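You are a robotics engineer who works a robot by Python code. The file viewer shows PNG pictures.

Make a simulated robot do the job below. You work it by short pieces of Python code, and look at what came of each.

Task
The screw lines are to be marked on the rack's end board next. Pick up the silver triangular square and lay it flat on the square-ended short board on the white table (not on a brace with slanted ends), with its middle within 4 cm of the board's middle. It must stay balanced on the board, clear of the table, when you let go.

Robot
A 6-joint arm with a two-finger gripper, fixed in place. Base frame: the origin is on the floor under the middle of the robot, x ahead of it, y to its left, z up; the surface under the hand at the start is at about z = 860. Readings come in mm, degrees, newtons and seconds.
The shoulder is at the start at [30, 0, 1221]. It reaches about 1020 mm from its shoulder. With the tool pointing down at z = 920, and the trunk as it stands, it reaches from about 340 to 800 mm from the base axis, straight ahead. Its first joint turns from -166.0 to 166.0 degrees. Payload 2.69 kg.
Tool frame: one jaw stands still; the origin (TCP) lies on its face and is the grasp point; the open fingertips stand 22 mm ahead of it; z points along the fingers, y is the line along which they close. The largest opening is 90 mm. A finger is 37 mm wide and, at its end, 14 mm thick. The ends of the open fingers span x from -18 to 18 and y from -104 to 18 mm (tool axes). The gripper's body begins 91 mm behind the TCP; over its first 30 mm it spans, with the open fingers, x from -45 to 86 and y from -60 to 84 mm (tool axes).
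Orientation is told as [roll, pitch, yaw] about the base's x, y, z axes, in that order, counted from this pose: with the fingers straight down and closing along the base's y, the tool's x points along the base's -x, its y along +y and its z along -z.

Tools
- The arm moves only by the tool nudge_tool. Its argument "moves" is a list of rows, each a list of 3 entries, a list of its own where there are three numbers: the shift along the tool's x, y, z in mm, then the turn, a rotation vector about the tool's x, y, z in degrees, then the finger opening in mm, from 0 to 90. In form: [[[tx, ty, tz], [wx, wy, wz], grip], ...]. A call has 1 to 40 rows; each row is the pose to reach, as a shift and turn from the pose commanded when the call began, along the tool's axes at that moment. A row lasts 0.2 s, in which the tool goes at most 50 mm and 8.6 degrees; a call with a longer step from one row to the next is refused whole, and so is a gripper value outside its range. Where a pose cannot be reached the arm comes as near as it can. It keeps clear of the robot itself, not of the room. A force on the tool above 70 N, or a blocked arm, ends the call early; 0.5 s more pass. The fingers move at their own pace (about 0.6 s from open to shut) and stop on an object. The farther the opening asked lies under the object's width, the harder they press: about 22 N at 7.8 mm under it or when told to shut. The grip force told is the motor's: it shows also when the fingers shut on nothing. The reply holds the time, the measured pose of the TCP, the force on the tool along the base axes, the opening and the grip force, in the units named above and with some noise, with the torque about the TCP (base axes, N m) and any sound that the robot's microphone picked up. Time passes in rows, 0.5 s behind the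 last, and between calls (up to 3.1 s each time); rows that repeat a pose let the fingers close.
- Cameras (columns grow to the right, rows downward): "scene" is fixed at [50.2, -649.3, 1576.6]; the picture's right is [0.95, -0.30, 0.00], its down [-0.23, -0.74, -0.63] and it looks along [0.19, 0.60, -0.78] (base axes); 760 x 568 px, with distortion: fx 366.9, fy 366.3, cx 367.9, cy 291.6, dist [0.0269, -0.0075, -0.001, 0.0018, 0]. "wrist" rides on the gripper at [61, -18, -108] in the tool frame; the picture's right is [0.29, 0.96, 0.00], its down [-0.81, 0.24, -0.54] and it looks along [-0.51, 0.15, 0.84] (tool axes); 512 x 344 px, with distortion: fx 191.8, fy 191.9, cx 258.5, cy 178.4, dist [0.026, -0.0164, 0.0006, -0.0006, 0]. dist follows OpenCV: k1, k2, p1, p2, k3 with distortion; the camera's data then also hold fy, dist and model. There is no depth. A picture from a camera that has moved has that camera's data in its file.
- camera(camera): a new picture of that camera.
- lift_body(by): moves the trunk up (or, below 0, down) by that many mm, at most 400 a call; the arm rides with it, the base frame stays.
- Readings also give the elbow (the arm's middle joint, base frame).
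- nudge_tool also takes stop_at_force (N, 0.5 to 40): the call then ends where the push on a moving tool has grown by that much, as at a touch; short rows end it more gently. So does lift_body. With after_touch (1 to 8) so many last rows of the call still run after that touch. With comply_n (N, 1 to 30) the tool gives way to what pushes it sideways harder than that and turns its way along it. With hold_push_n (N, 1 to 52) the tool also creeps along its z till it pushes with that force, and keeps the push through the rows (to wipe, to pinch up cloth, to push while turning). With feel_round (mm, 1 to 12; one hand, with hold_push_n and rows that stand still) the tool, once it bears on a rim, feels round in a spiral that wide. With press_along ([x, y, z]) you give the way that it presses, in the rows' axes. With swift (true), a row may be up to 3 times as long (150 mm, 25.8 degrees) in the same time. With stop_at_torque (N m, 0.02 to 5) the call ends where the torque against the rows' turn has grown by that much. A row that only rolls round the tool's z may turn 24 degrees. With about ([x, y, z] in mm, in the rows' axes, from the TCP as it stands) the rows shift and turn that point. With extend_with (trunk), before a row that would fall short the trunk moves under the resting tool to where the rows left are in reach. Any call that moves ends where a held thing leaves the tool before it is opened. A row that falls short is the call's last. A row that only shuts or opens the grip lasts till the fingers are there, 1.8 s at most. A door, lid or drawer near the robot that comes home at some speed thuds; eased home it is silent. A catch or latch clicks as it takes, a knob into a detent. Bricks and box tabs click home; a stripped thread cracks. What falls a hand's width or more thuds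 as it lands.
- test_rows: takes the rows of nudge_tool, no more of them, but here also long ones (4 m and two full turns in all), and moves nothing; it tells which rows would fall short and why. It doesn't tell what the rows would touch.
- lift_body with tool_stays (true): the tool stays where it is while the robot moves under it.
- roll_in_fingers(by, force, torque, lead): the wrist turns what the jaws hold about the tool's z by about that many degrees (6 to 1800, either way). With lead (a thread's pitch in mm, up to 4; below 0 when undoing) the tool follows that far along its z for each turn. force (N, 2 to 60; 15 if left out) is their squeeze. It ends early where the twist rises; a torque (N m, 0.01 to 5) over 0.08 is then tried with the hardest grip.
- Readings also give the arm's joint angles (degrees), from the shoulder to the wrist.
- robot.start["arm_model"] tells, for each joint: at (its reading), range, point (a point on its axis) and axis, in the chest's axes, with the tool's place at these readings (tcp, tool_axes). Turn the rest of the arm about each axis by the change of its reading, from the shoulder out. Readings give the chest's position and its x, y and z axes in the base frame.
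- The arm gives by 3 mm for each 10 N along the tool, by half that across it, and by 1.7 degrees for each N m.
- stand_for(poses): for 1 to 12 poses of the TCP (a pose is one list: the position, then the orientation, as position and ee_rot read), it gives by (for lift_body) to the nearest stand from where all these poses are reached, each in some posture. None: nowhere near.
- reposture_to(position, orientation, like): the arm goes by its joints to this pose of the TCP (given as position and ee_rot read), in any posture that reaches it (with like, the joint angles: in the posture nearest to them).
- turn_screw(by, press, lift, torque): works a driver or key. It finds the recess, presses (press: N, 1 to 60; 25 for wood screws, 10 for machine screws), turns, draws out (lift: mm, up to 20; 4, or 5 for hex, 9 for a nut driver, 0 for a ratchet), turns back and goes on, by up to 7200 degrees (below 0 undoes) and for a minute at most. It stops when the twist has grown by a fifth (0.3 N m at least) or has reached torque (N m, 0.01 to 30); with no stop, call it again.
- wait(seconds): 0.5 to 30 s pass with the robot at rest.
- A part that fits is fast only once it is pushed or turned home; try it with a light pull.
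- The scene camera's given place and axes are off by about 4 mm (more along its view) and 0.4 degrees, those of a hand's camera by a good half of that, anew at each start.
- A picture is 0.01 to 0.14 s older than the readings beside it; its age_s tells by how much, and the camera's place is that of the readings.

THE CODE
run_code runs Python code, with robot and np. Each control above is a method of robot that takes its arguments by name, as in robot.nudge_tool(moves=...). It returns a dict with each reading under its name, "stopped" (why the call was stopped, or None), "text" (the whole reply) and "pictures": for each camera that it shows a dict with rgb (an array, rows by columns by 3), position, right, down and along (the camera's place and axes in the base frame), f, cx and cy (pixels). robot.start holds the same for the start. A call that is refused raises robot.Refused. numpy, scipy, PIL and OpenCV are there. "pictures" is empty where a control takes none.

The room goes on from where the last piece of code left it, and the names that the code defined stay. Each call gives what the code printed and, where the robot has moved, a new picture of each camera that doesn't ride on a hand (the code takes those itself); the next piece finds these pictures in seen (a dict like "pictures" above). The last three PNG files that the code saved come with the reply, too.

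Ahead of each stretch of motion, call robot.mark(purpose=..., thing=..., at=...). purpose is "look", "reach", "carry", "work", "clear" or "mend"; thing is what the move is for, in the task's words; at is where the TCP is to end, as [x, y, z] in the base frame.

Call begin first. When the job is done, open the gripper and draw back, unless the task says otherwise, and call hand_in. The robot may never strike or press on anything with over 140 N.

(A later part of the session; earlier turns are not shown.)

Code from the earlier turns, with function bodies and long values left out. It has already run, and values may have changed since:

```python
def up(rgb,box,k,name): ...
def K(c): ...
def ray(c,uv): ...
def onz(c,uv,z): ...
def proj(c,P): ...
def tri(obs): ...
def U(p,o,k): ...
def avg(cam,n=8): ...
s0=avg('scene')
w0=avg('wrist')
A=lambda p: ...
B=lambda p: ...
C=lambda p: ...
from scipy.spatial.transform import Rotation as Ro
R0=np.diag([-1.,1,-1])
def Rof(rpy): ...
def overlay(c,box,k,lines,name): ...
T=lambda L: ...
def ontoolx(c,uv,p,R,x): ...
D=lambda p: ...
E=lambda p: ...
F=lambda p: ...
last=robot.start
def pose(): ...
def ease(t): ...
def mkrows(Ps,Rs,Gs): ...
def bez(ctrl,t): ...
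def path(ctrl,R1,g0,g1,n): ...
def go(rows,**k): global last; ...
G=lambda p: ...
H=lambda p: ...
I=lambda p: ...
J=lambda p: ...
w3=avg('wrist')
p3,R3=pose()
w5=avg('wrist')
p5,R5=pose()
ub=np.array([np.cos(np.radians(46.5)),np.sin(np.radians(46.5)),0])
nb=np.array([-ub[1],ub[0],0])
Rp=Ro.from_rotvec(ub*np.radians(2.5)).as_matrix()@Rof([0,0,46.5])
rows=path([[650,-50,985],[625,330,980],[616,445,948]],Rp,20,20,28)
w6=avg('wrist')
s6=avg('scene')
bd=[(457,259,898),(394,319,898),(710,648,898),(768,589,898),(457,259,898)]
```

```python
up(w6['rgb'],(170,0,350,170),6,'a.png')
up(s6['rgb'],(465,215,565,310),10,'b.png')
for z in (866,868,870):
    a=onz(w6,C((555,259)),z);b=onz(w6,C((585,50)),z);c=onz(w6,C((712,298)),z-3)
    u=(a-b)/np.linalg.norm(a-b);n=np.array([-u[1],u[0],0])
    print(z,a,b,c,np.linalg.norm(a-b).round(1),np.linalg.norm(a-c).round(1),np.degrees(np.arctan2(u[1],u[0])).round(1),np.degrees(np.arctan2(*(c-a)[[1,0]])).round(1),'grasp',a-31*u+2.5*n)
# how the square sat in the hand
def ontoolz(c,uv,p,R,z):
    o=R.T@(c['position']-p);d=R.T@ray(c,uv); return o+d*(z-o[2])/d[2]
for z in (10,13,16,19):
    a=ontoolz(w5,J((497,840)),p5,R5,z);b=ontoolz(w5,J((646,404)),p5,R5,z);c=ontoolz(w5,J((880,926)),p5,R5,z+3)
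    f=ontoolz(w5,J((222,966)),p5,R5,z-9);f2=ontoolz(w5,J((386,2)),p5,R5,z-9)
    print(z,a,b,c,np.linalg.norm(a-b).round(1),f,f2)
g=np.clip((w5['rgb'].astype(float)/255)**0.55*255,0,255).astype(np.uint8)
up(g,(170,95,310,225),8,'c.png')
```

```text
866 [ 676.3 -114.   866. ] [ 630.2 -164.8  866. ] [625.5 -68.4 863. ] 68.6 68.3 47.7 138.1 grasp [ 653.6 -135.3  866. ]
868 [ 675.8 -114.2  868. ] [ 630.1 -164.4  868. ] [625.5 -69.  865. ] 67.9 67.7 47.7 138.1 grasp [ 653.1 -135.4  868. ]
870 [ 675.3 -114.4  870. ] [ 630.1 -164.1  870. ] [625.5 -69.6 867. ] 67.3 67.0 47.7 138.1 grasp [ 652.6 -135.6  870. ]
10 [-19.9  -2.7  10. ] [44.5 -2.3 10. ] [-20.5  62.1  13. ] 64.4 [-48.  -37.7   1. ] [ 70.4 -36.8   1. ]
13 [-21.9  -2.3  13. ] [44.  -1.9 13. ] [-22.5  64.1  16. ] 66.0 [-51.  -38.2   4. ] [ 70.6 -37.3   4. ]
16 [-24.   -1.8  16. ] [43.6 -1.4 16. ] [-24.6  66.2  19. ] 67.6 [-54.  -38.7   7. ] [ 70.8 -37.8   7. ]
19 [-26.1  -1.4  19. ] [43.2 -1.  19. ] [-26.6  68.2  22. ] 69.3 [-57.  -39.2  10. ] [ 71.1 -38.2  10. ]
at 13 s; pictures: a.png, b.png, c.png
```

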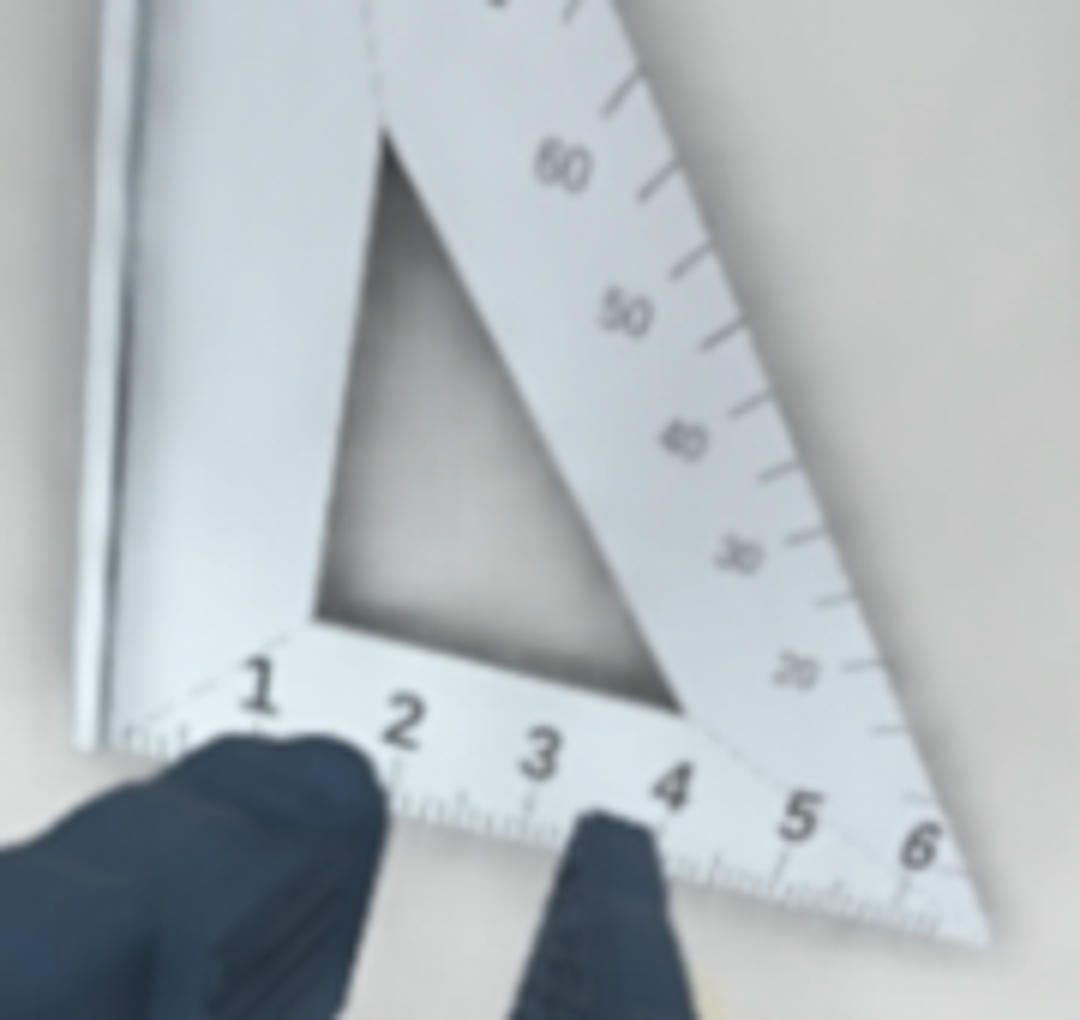

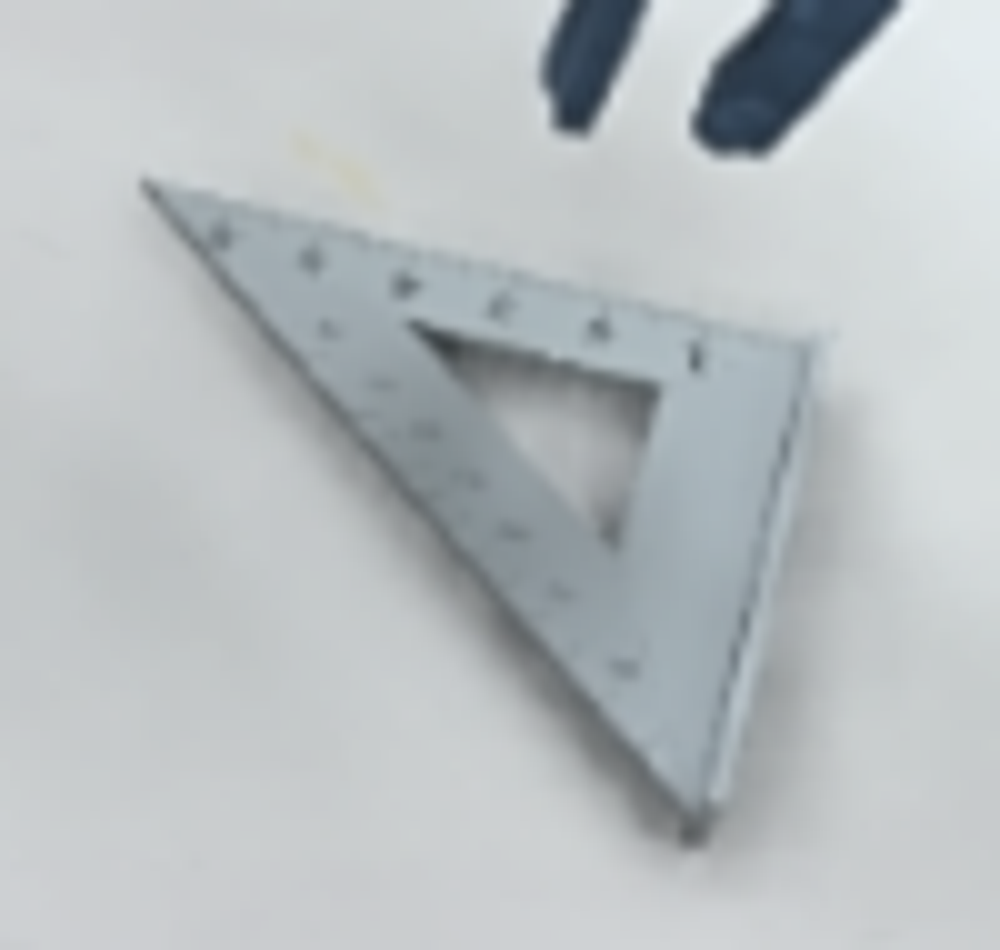

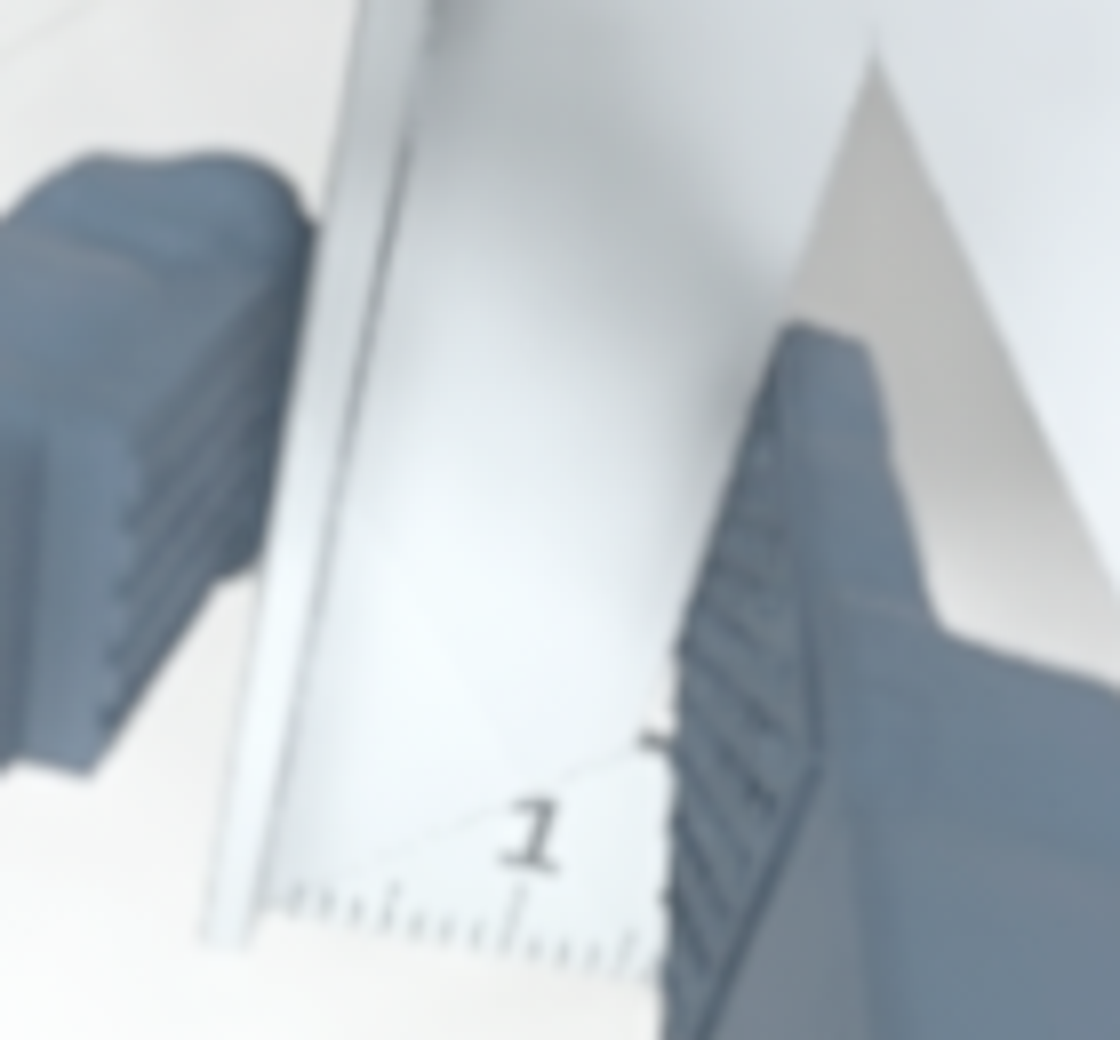

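```python
print(ontoolz(w3,J((480,836)),p3,R3,15),ontoolz(w3,J((622,394)),p3,R3,15))
a=onz(w6,U((311,621),(170,0),6),868.5);b=onz(w6,U((384,120),(170,0),6),868.5)
ang=47.9;u=np.array([np.cos(np.radians(ang)),np.sin(np.radians(ang)),0]);n=np.array([-u[1],u[0],0])
gp=a-30*u+4*n;print(a,b,gp)
Rg=Rof([0,0,ang])
robot.mark(purpose='mend',thing='silver triangular square',at=[gp[0],gp[1],883])
go(path([[gp[0],gp[1],945],[gp[0],gp[1],897]],Rg,28,50,10))
w7=avg('wrist');s7=avg('scene');p7,R7=pose()
up(w7['rgb'],(150,20,400,220),5,'a.png')
up(s7['rgb'],(465,205,585,310),9,'b.png')
```

```text
[-25.6  -4.9  15. ] [40.9 -4.8 15. ]
[ 675.8 -114.5  868.5] [ 630.1 -164.5  868.5] [ 652.7 -134.1  868.5]
clock: 16.0
position: [653.2, -135.7, 897.2]
ee_rot: [0.2, -0.2, 48.0]
ft_force: [-0.4, -0.5, -0.3]
moment: [-0.03, 0.01, 0.01]
finger_gap: 50.9
grip_force: 0.0
joint angles: [12.4, 57.9, 0.0, 82.8, 0.4, 39.0, -60.6]
elbow: [385.7, -80.1, 1401.2]
joints allow a turn about the tool's z of: [230.0, -110.0]
trunk travel left (down, up): [-290.0, 250.0]
chest position: [5.1, -1.4, 1219.5]
chest axes: [[1.0, 0.0, -0.0039], [0.0, 1.0, 0.0008], [0.0039, -0.0008, 1.0]]
at 16 s; pictures: scene, a.png, b.png
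```

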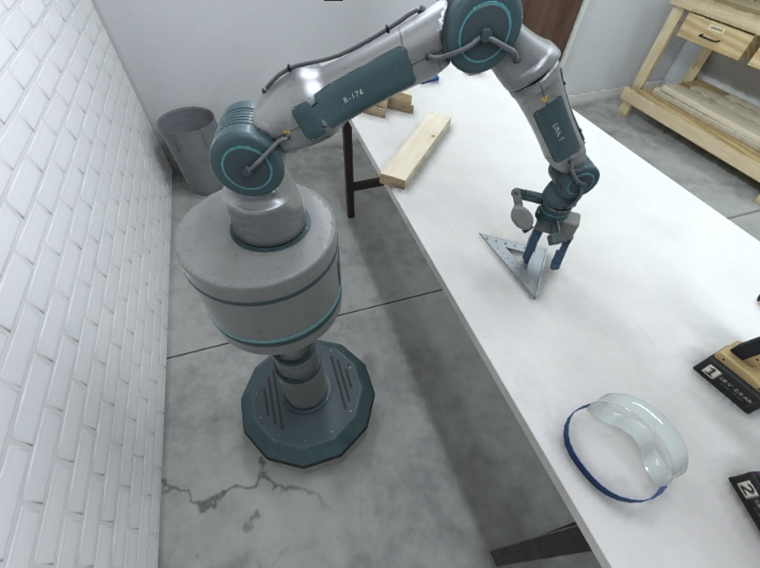

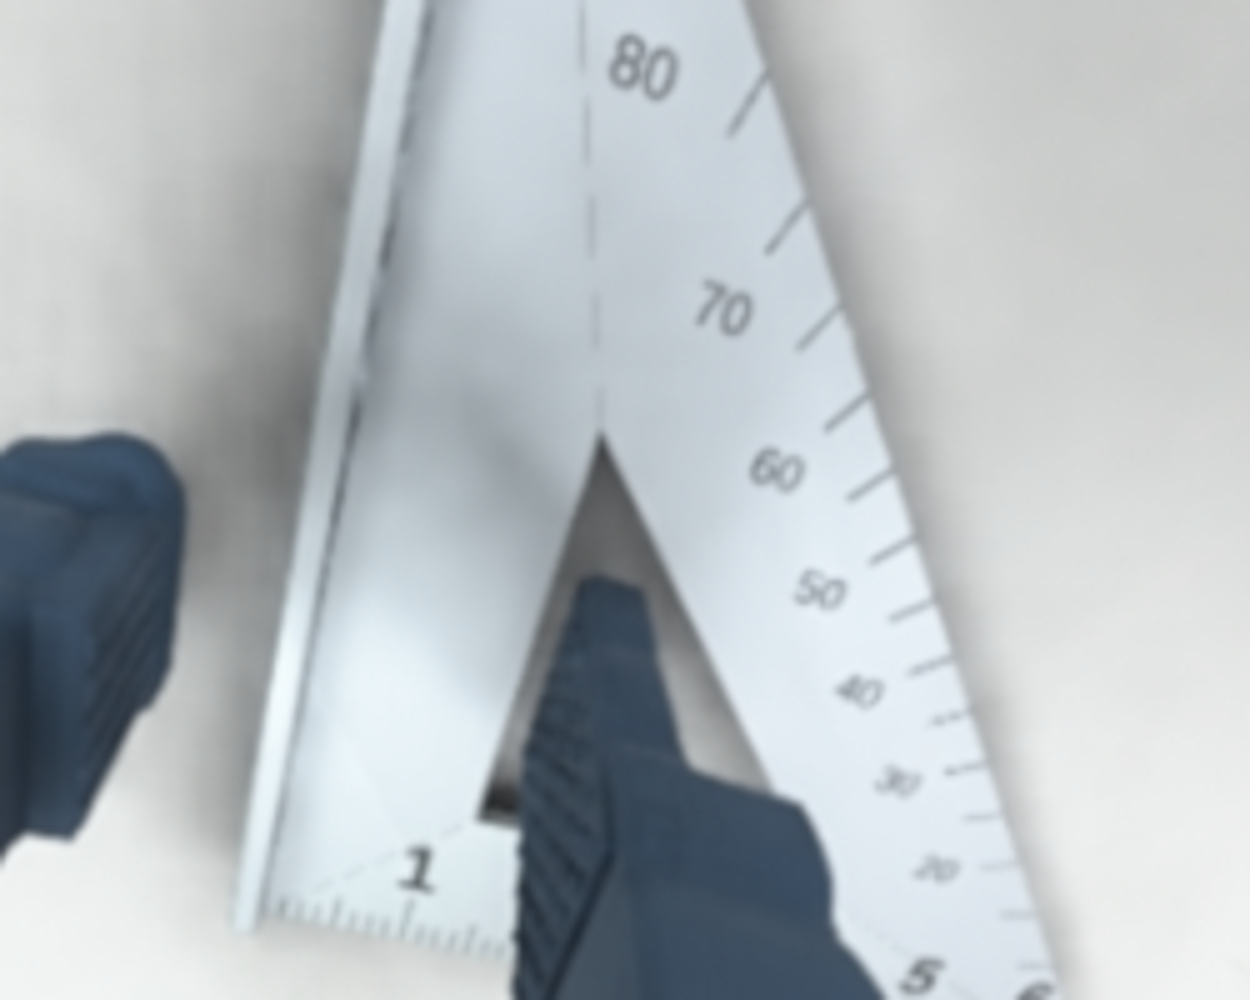

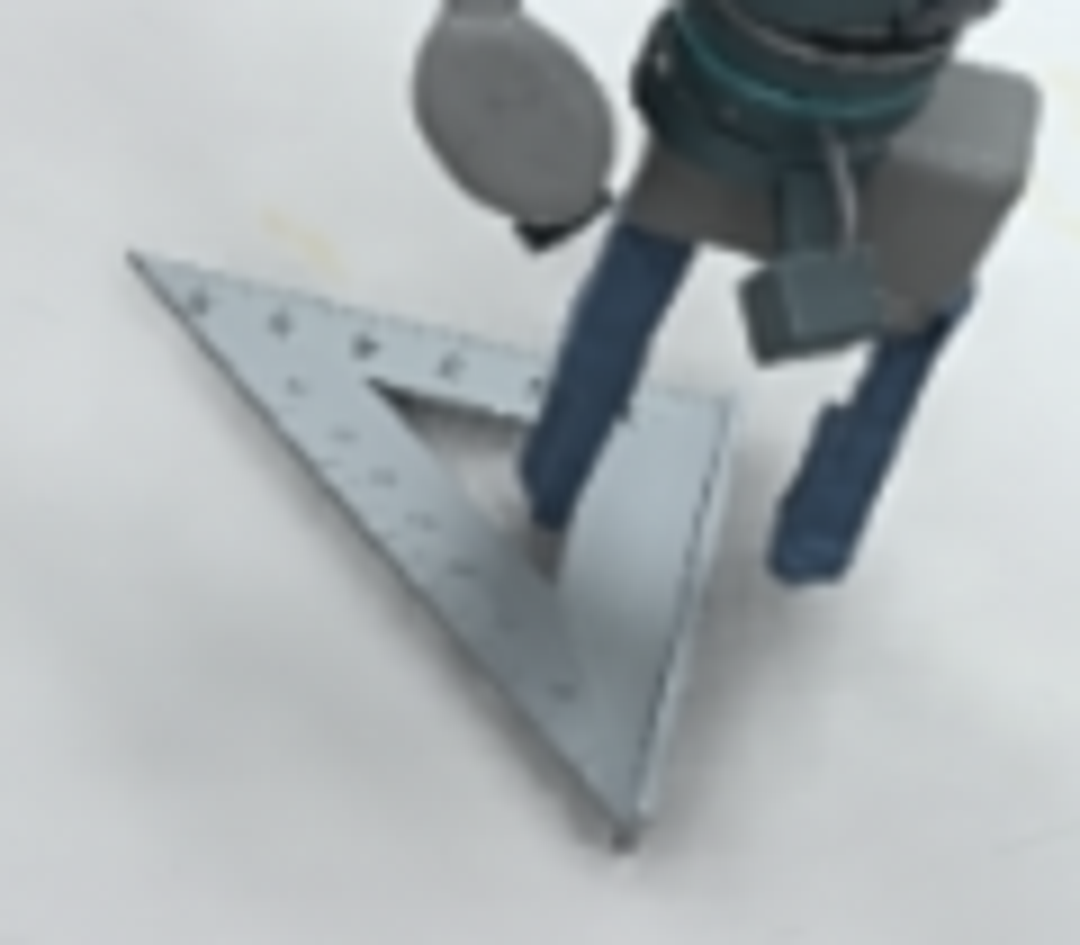

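```python
a=R7.T@(onz(w7,J((475,821)),867.5)-p7);b=R7.T@(onz(w7,J((601,428)),867.5)-p7);print(a,b)
assert -6<a[1]<-2.5 and b[0]>32
zs=[4,8,11,13,14.5,16,17.5,19]
go([[[0,0,z],[0,0,0],46] for z in zs],stop_at_force=3)
w8=avg('wrist');s8=avg('scene');p8,R8=pose()
up(w8['rgb'],(150,20,400,220),5,'a.png')
up(s8['rgb'],(465,205,585,310),9,'b.png')
```

```text
[-32.6  -3.2  29.8] [35.1 -3.  29.6]
clock: 18.2
position: [652.6, -135.4, 881.9]
ee_rot: [0.3, -0.2, 48.0]
ft_force: [0.1, 0.6, 1.8]
moment: [0.02, 0.02, 0.0]
finger_gap: 45.8
grip_force: 0.0
joint angles: [12.4, 59.6, 0.0, 82.0, 0.4, 38.2, -60.6]
elbow: [391.7, -78.0, 1391.4]
joints allow a turn about the tool's z of: [230.0, -110.0]
trunk travel left (down, up): [-290.0, 250.0]
chest position: [4.9, -1.2, 1219.5]
chest axes: [[1.0, 0.0, -0.0038], [0.0, 1.0, 0.0006], [0.0038, -0.0006, 1.0]]
stopped in row 8: the force on the tool changed by as much as was asked; the commanded pose now lies on the row's line, as far along as the tool got
at 18 s; pictures: scene, a.png, b.png
```

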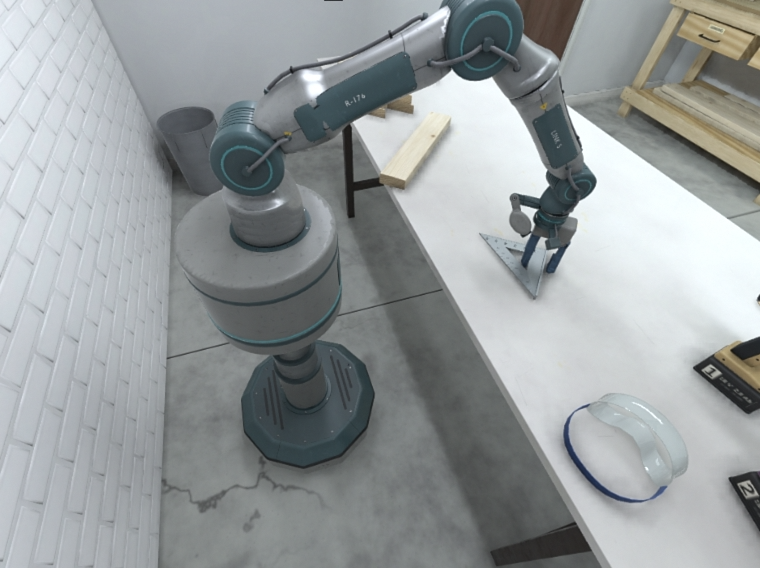

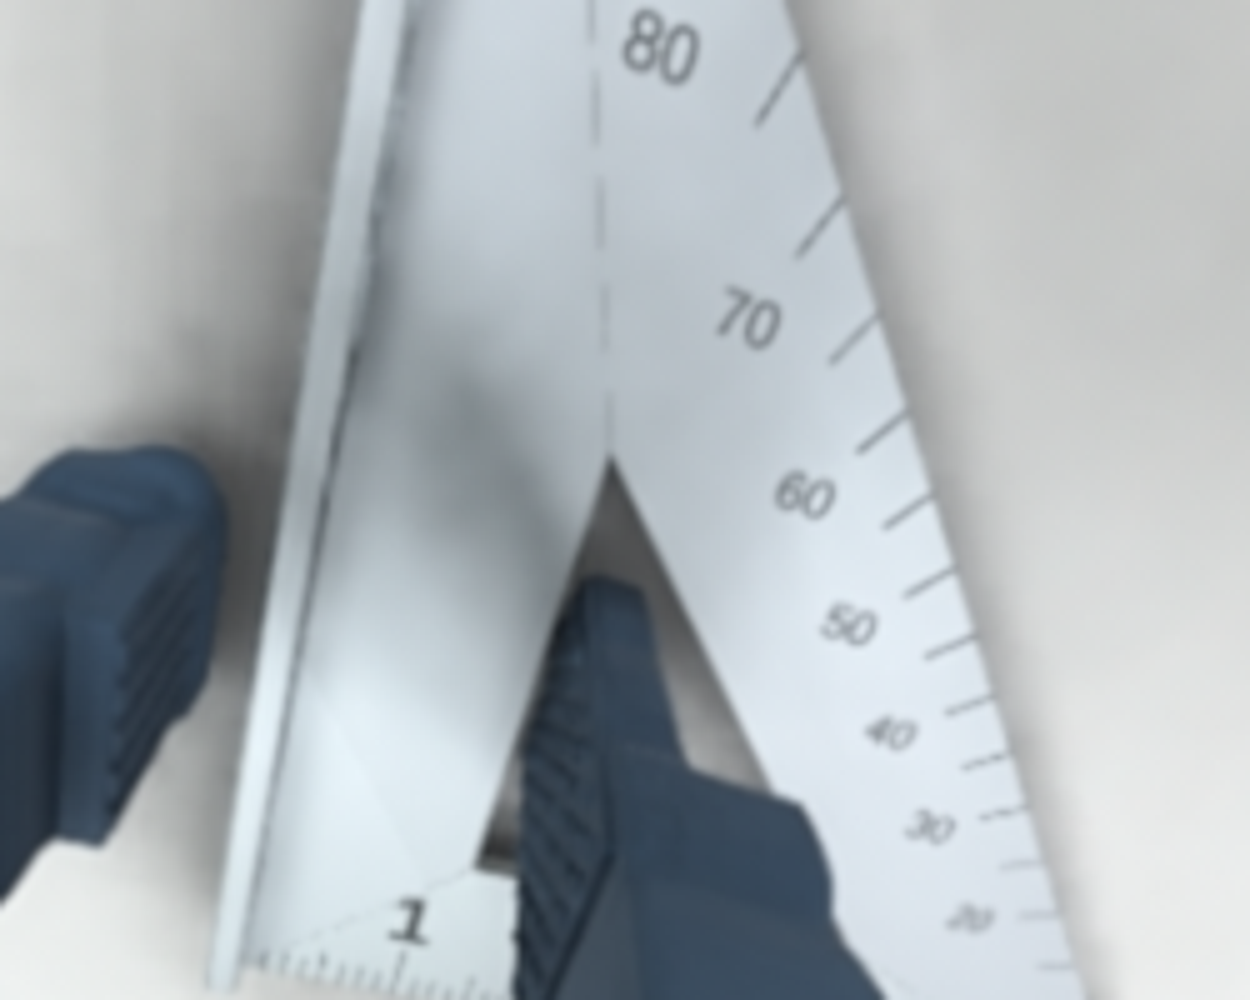

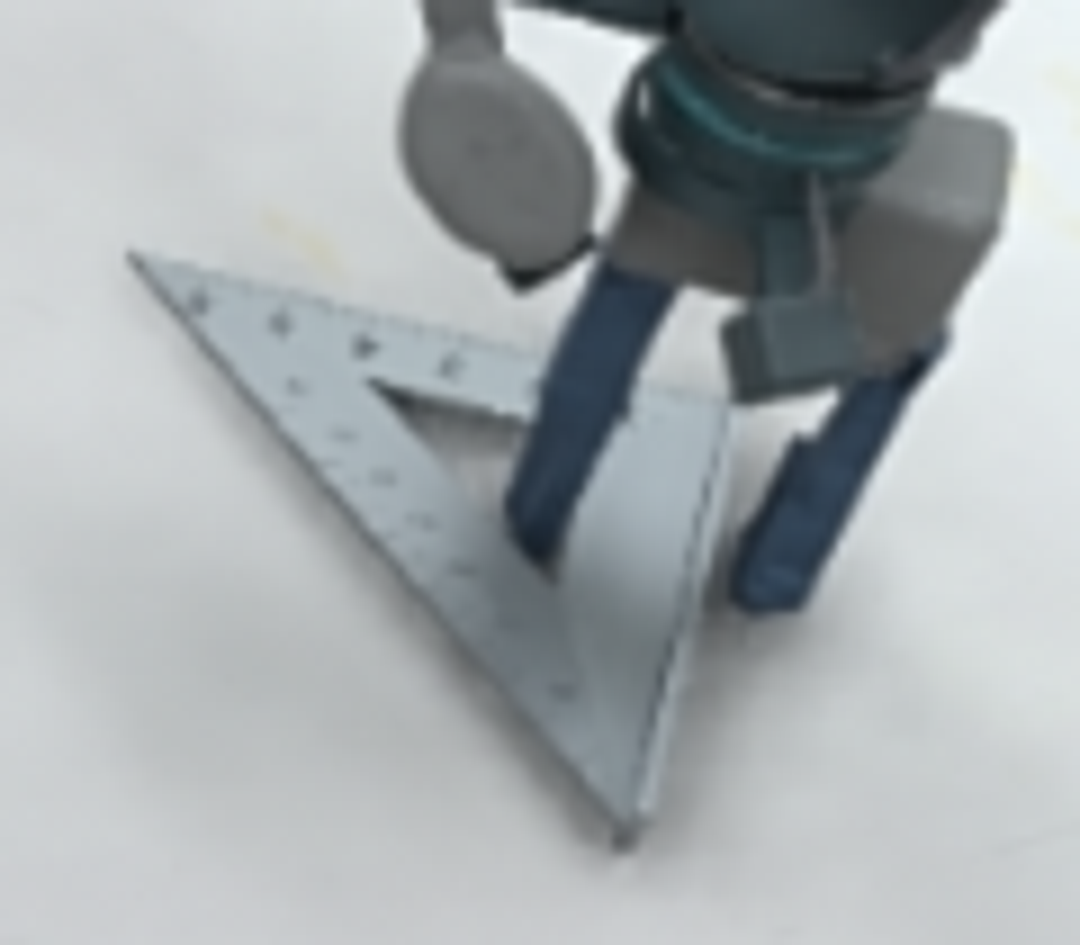

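```python
go([[[0,0,0],[0,0,0],g] for g in (40,34,26,0)])
w9=avg('wrist');p9,R9=pose()
assert 32<last['finger_gap']<39
robot.mark(purpose='carry',thing='silver triangular square',at=[612,441,921])
go(path([p9+[0,0,14],p9+[0,4,22]],R9,0,0,5))
w10=avg('wrist');s10=avg('scene');p10,R10=pose()
up(np.concatenate([w9['rgb'][:280,130:450],w10['rgb'][:280,130:450]],1),None,2.5,'c.png')
up(s10['rgb'],(465,205,585,310),9,'b.png')
```

```text
clock: 19.5
position: [652.9, -135.4, 881.9]
ee_rot: [0.0, -0.2, 47.8]
ft_force: [-0.6, 0.6, -0.1]
mean force: [0.18, 0.86, 1.35]
moment: [-0.07, -0.02, -0.01]
finger_gap: 36.5
grip_force: 20.8
joint angles: [12.4, 59.4, 0.0, 82.4, 0.5, 37.8, -60.7]
elbow: [392.2, -80.3, 1392.5]
joints allow a turn about the tool's z of: [230.0, -110.0]
trunk travel left (down, up): [-290.0, 250.0]
chest position: [4.9, -1.2, 1219.5]
chest axes: [[1.0, 0.0, -0.0038], [0.0, 1.0, 0.0007], [0.0038, -0.0007, 1.0]]
clock: 21.0
position: [654.3, -131.6, 903.5]
ee_rot: [-0.1, -0.4, 47.9]
ft_force: [-0.3, 0.3, -2.1]
moment: [0.01, -0.02, 0.05]
finger_gap: 36.5
grip_force: 21.0
joint angles: [12.1, 57.2, 0.0, 83.2, 0.5, 39.1, -60.4]
elbow: [383.2, -76.2, 1407.9]
joints allow a turn about the tool's z of: [230.0, -110.0]
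trunk travel left (down, up): [-290.0, 250.0]
chest position: [5.3, -1.4, 1219.5]
chest axes: [[1.0, 0.0, -0.0041], [0.0, 1.0, 0.0008], [0.0041, -0.0008, 1.0]]
at 21 s; pictures: scene, c.png, b.png
```

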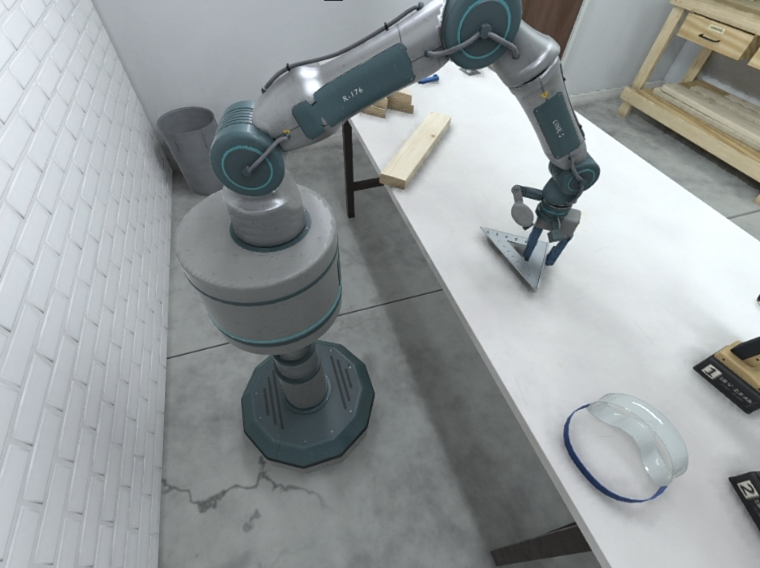

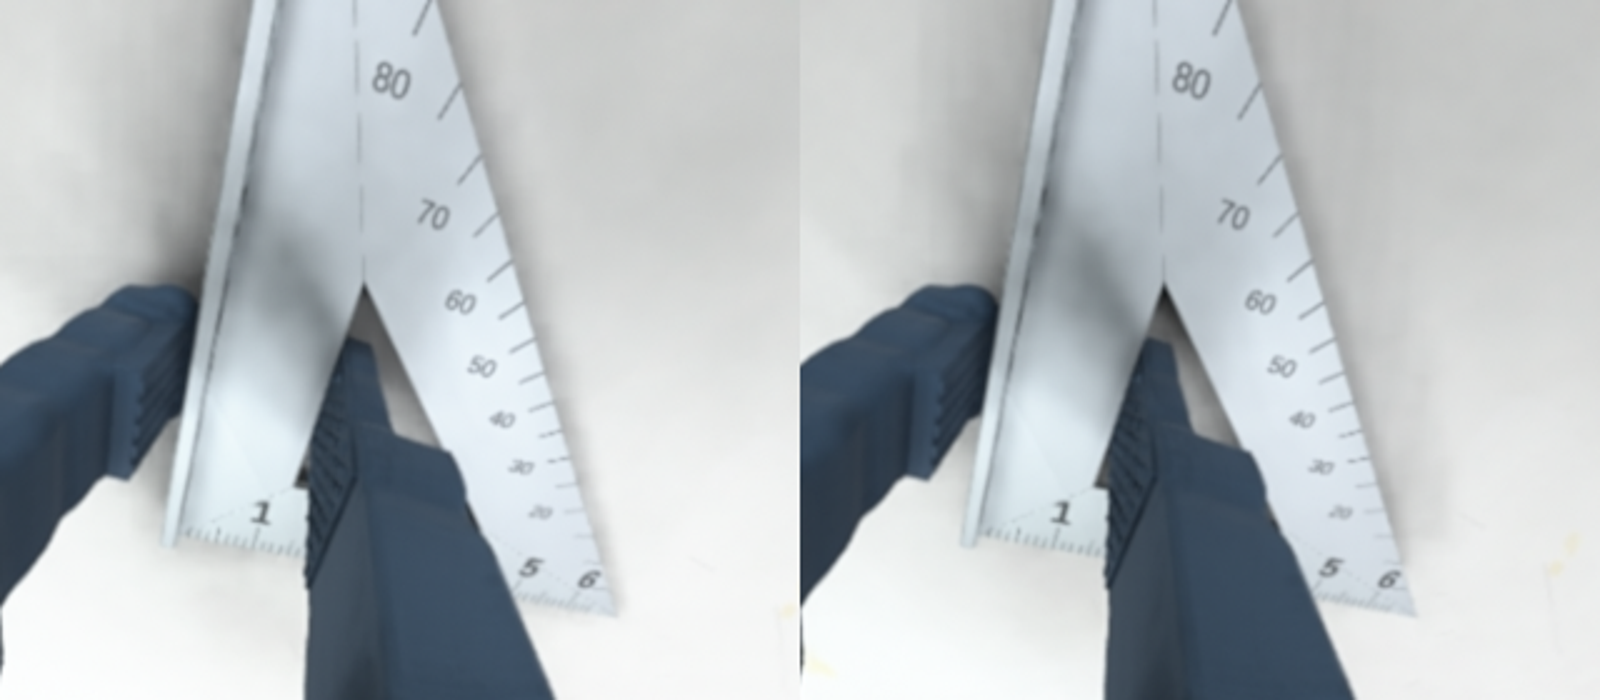

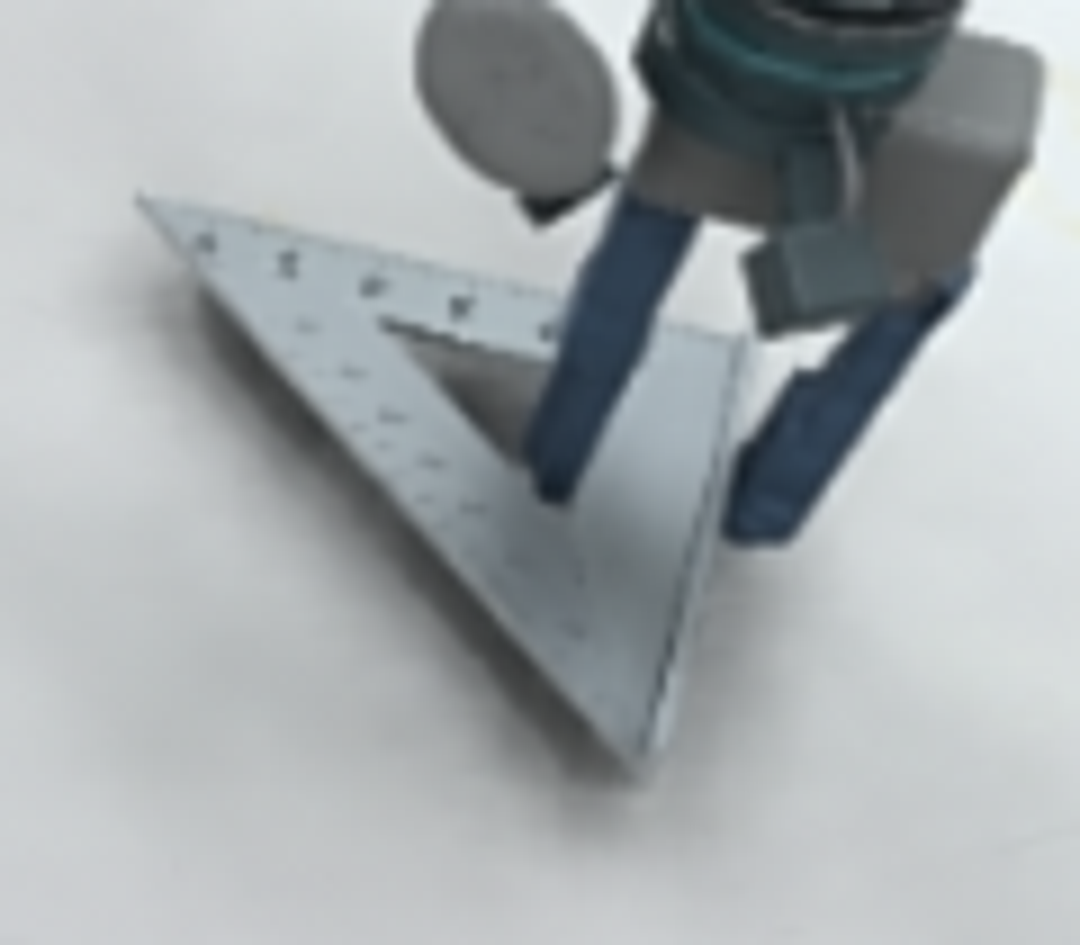

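```python
ctrl=[[644,10,922],[630,190,958],[611.4,440,942]]
for t in np.linspace(0,1,9): print(bez([p10]+ctrl,t))
rows=path(ctrl,Rp,0,0,40)
print(robot.test_rows(moves=rows)['text'])
go(rows)
w11=avg('wrist');s11=avg('scene');p11,R11=pose()
overlay(w11,(0,0,512,344),2.5,[([np.array(bd[i])*(1-t)+np.array(bd[i+1])*t for t in np.linspace(0.2,0.8,7)],'red') for i in (1,3)]+[([(582,454,898)],'red')],'a.png')
up(s11['rgb'],(360,85,490,200),8,'b.png')
```

```text
[ 654.3 -131.6  903.5]
[650.3 -76.6 911.1]
[645.9 -17.7 919.6]
[641.1  45.6 928. ]
[636.  113.5 935.7]
[630.4 186.6 941.7]
[624.5 265.1 945.3]
[618.2 349.5 945.7]
[611.4 440.  942. ]
every row is in reach
clock: 30.1
position: [610.9, 438.9, 941.4]
ee_rot: [2.6, 0.1, 46.7]
ft_force: [-0.2, 0.6, -2.9]
moment: [0.03, -0.03, -0.03]
finger_gap: 36.5
grip_force: 20.5
joint angles: [-36.3, 66.2, 0.0, 55.9, 3.1, 58.2, -12.0]
elbow: [343.0, 229.4, 1350.0]
joints allow a turn about the tool's z of: [180.0, -160.0]
trunk travel left (down, up): [-290.0, 250.0]
chest position: [4.4, 3.0, 1220.3]
chest axes: [[1.0, 0.0, -0.0038], [0.0, 1.0, -0.0025], [0.0038, 0.0025, 1.0]]
at 30 s; pictures: scene, a.png, b.png
```

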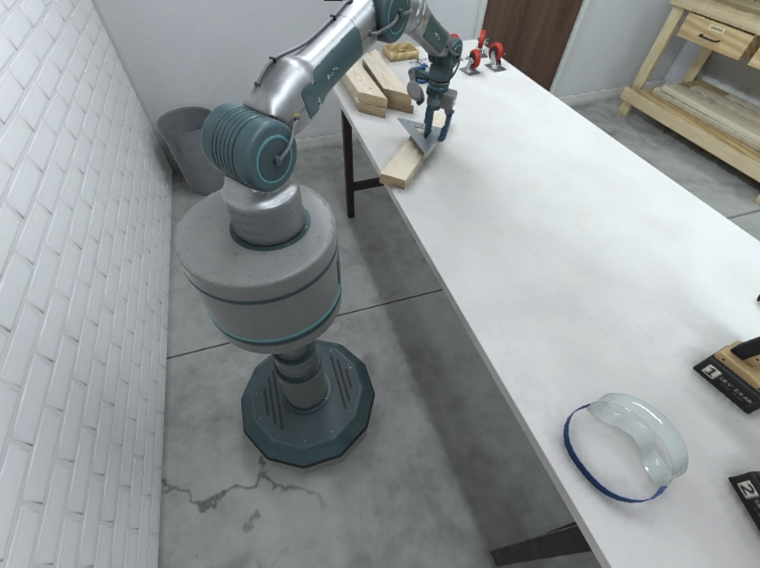

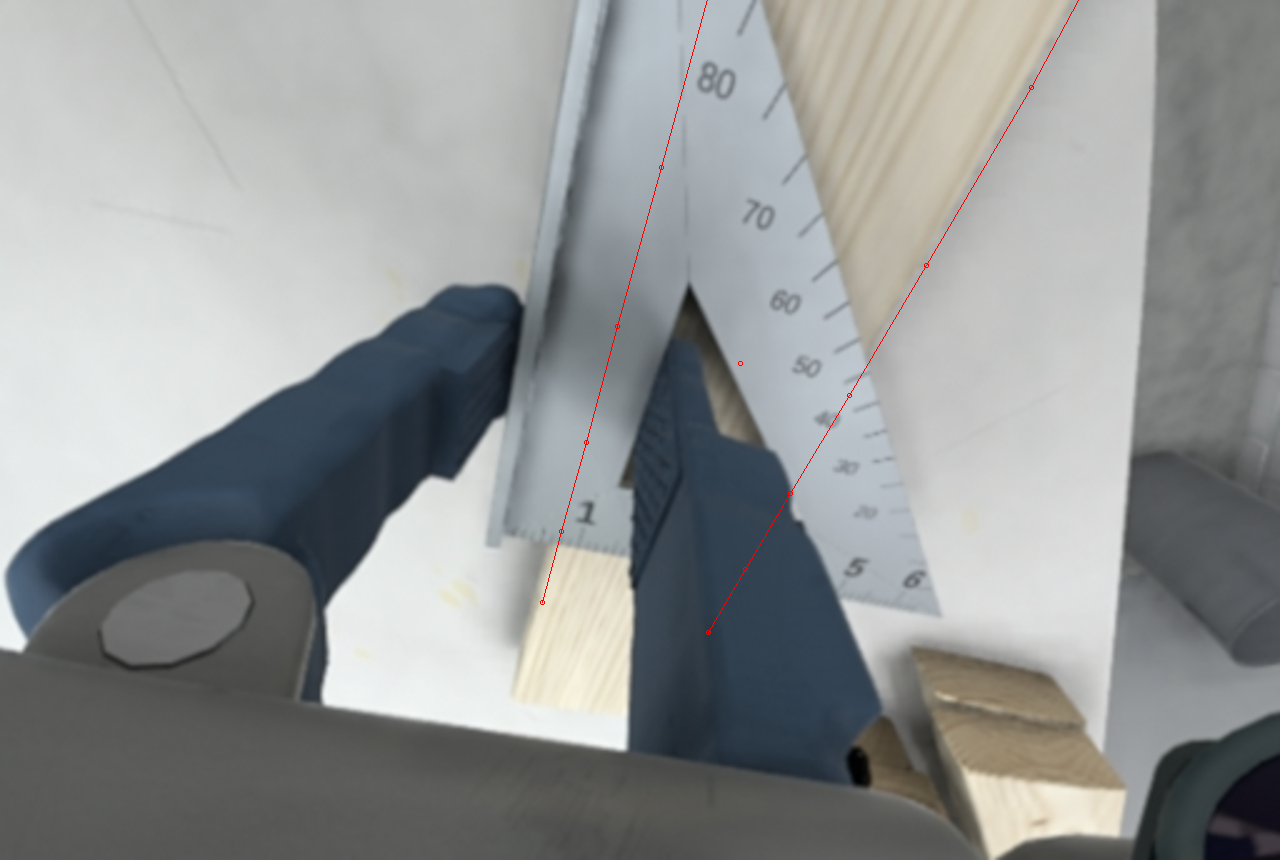

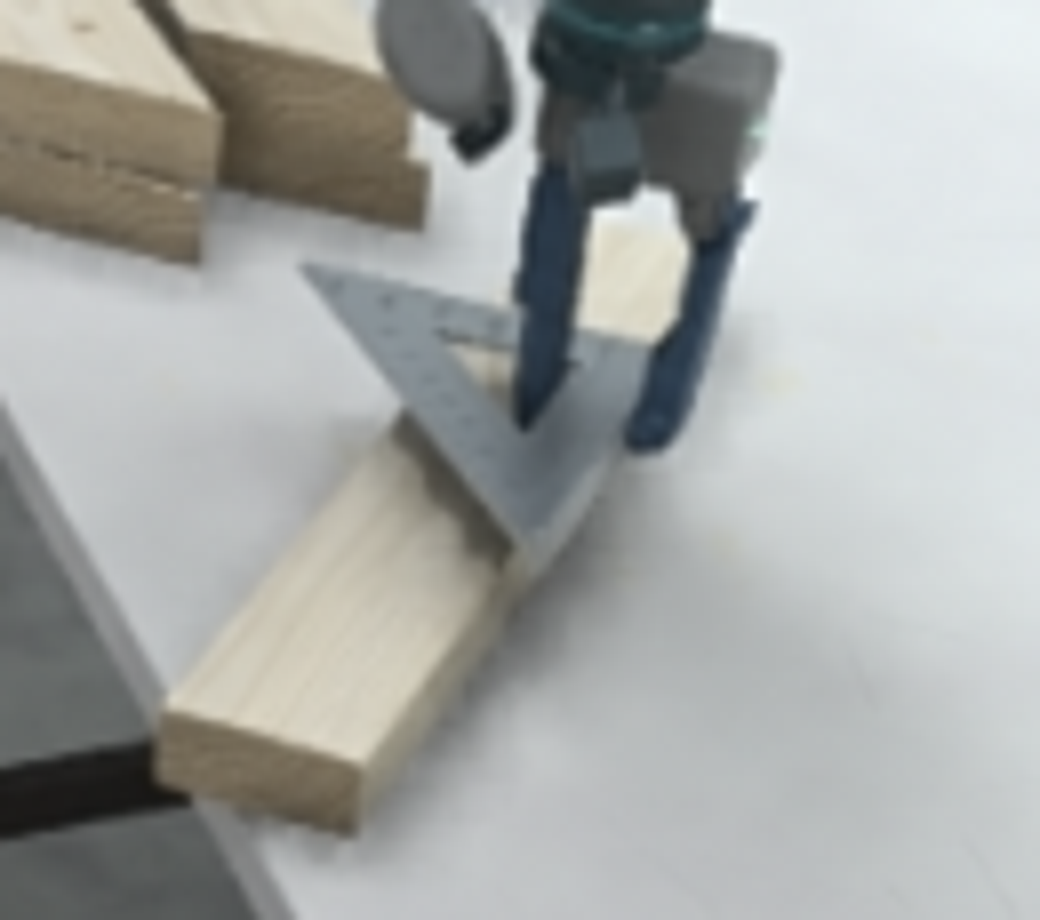

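```python
fR=onz(w11,C((513,696)),898);nR=onz(w6,C((1190,665)),898)
print(fR,nR,tri([(w11,C((513,696))),(w0,H((402,1035))),(s0,G((730,254)))]),tri([(w6,C((1190,665))),(w0,H((187,266))),(s0,G((364,767)))]))
cen=np.array([582,454,898.])
for q in [(1068,2),(868,340),(557,545),(513,696)]:
    P=onz(w11,C(q),898)-cen;print(q,round(P@ub,1),round(P@nb,1))
print('near',(nR-cen)@ub,(nR-cen)@nb)
V=[p11+R11@np.array(v) for v in [(-62,-34,13),(118,-34,13),(-62,146,20)]]
for nm,P in [('centroid',np.mean(V,0)),('box',(V[1]+V[2])/2),('fence',V[0])]: print(nm,round((P-cen)@ub,1),round((P-cen)@nb,1))
```

```text
[760.8 578.8 898. ] [457.4 258.4 898. ] (array([758.8, 574.6, 904.6]), [np.float64(3.37), np.float64(0.37), np.float64(1.4)]) (array([457.5, 259.4, 898.8]), [np.float64(0.96), np.float64(0.24), np.float64(0.44)])
(1068, 2) -107.6 39.7
(868, 340) -19.1 37.6
(557, 545) 97.7 -42.9
(513, 696) 213.6 -43.7
near -227.60337979382857 -44.26421342581416
centroid 10.8 -4.7
box -19.3 25.2
fence 71.0 -64.5
at 30 s; pictures: none, as the robot has not moved
```

```python
sh=-3*nb-2*ub
robot.mark(purpose='carry',thing='silver triangular square',at=(p11+sh+[0,0,-21]).round(1).tolist())
dz=[3,7.5,12,15,17,18.5,20,21.5,23,24.5,26,27.5,29]
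rows=mkrows([p11+sh*min(1,d/12)+[0,0,-d] for d in dz],[R11]*len(dz),[0]*len(dz))
go(rows,stop_at_force=2.5)
w12=avg('wrist');s12=avg('scene');p12,R12=pose()
up(w12['rgb'],None,2.5,'a.png')
up(s12['rgb'],(360,85,490,200),8,'b.png')
```

```text
clock: 32.6
position: [610.8, 436.2, 919.1]
ee_rot: [2.6, 0.1, 46.7]
ft_force: [0.2, -1.4, -0.4]
moment: [-0.01, -0.04, 0.0]
finger_gap: 36.5
grip_force: 21.2
joint angles: [-36.1, 68.0, 0.0, 55.7, 3.2, 56.7, -12.3]
elbow: [347.5, 226.9, 1340.1]
joints allow a turn about the tool's z of: [180.0, -160.0]
trunk travel left (down, up): [-290.0, 250.0]
chest position: [4.3, 2.8, 1220.3]
chest axes: [[1.0, 0.0, -0.0037], [0.0, 1.0, -0.0023], [0.0037, 0.0023, 1.0]]
stopped in row 10: the force on the tool changed by as much as was asked; the commanded pose now lies on the row's line, as far along as the tool got
at 33 s; pictures: scene, a.png, b.png
```

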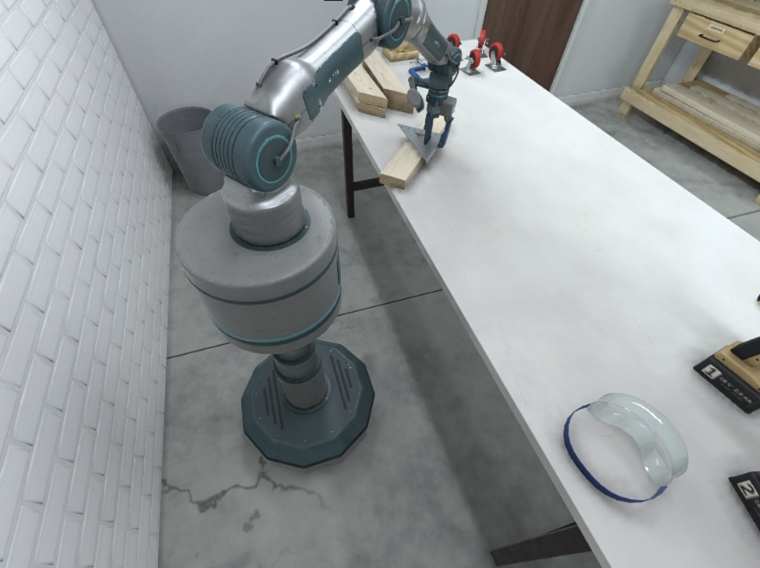

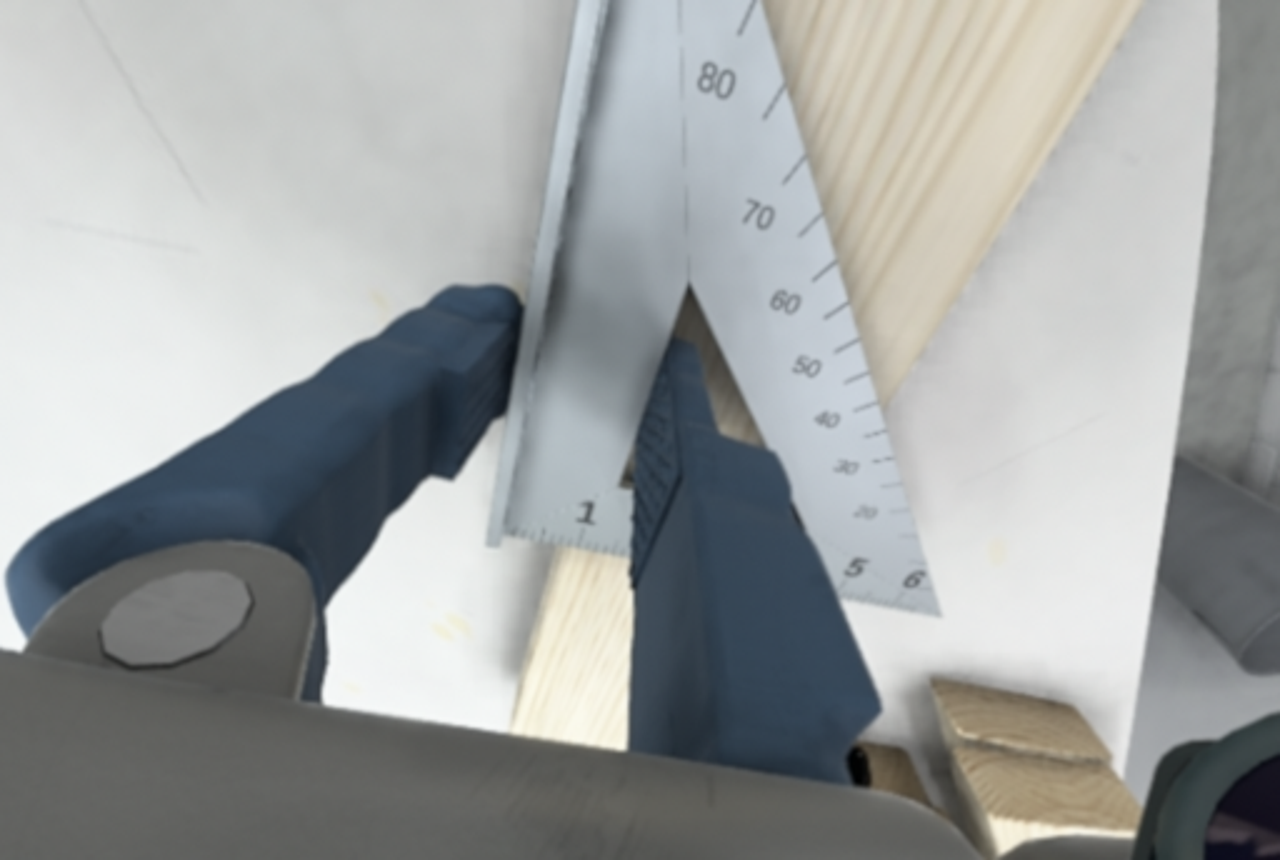

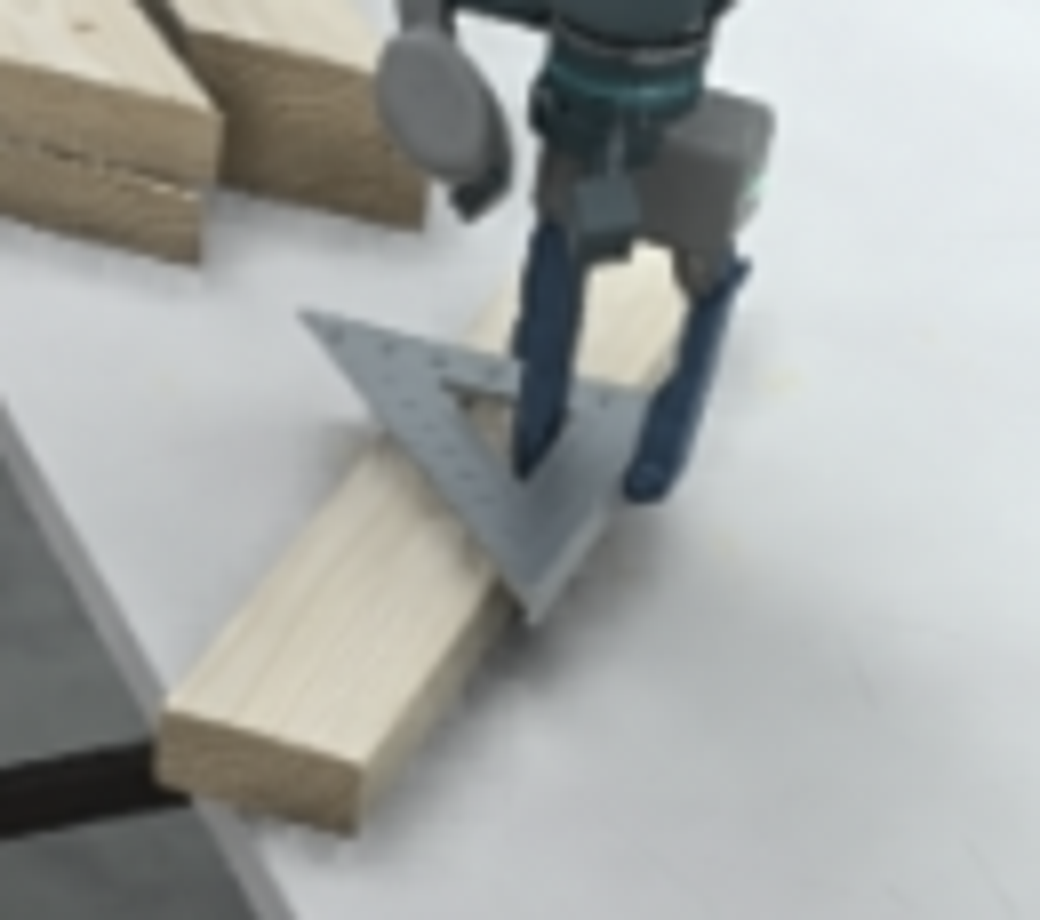

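```python
robot.mark(purpose='clear',thing='silver triangular square',at=[590,405,1040])
go([[[0,0,0],[0,0,0],g] for g in (30,34,38,43)]+[[[0,1.5,-0.8],[0,0,0],50]])
w13=avg('wrist');s13=avg('scene');p13,R13=pose()
up(w13['rgb'],None,2.5,'a.png')
up(s13['rgb'],(360,85,490,200),8,'b.png')
```

```text
clock: 34.6
position: [610.4, 437.7, 921.4]
ee_rot: [2.6, 0.3, 46.7]
ft_force: [-0.2, 1.4, 0.5]
moment: [0.02, 0.0, -0.03]
finger_gap: 49.9
grip_force: 0.1
joint angles: [-36.2, 67.9, 0.0, 55.6, 3.1, 57.1, -12.2]
elbow: [344.7, 231.9, 1334.9]
joints allow a turn about the tool's z of: [180.0, -160.0]
trunk travel left (down, up): [-290.0, 250.0]
chest position: [4.2, 2.9, 1220.3]
chest axes: [[1.0, 0.0, -0.0036], [0.0, 1.0, -0.0024], [0.0036, 0.0024, 1.0]]
at 35 s; pictures: scene, a.png, b.png
```

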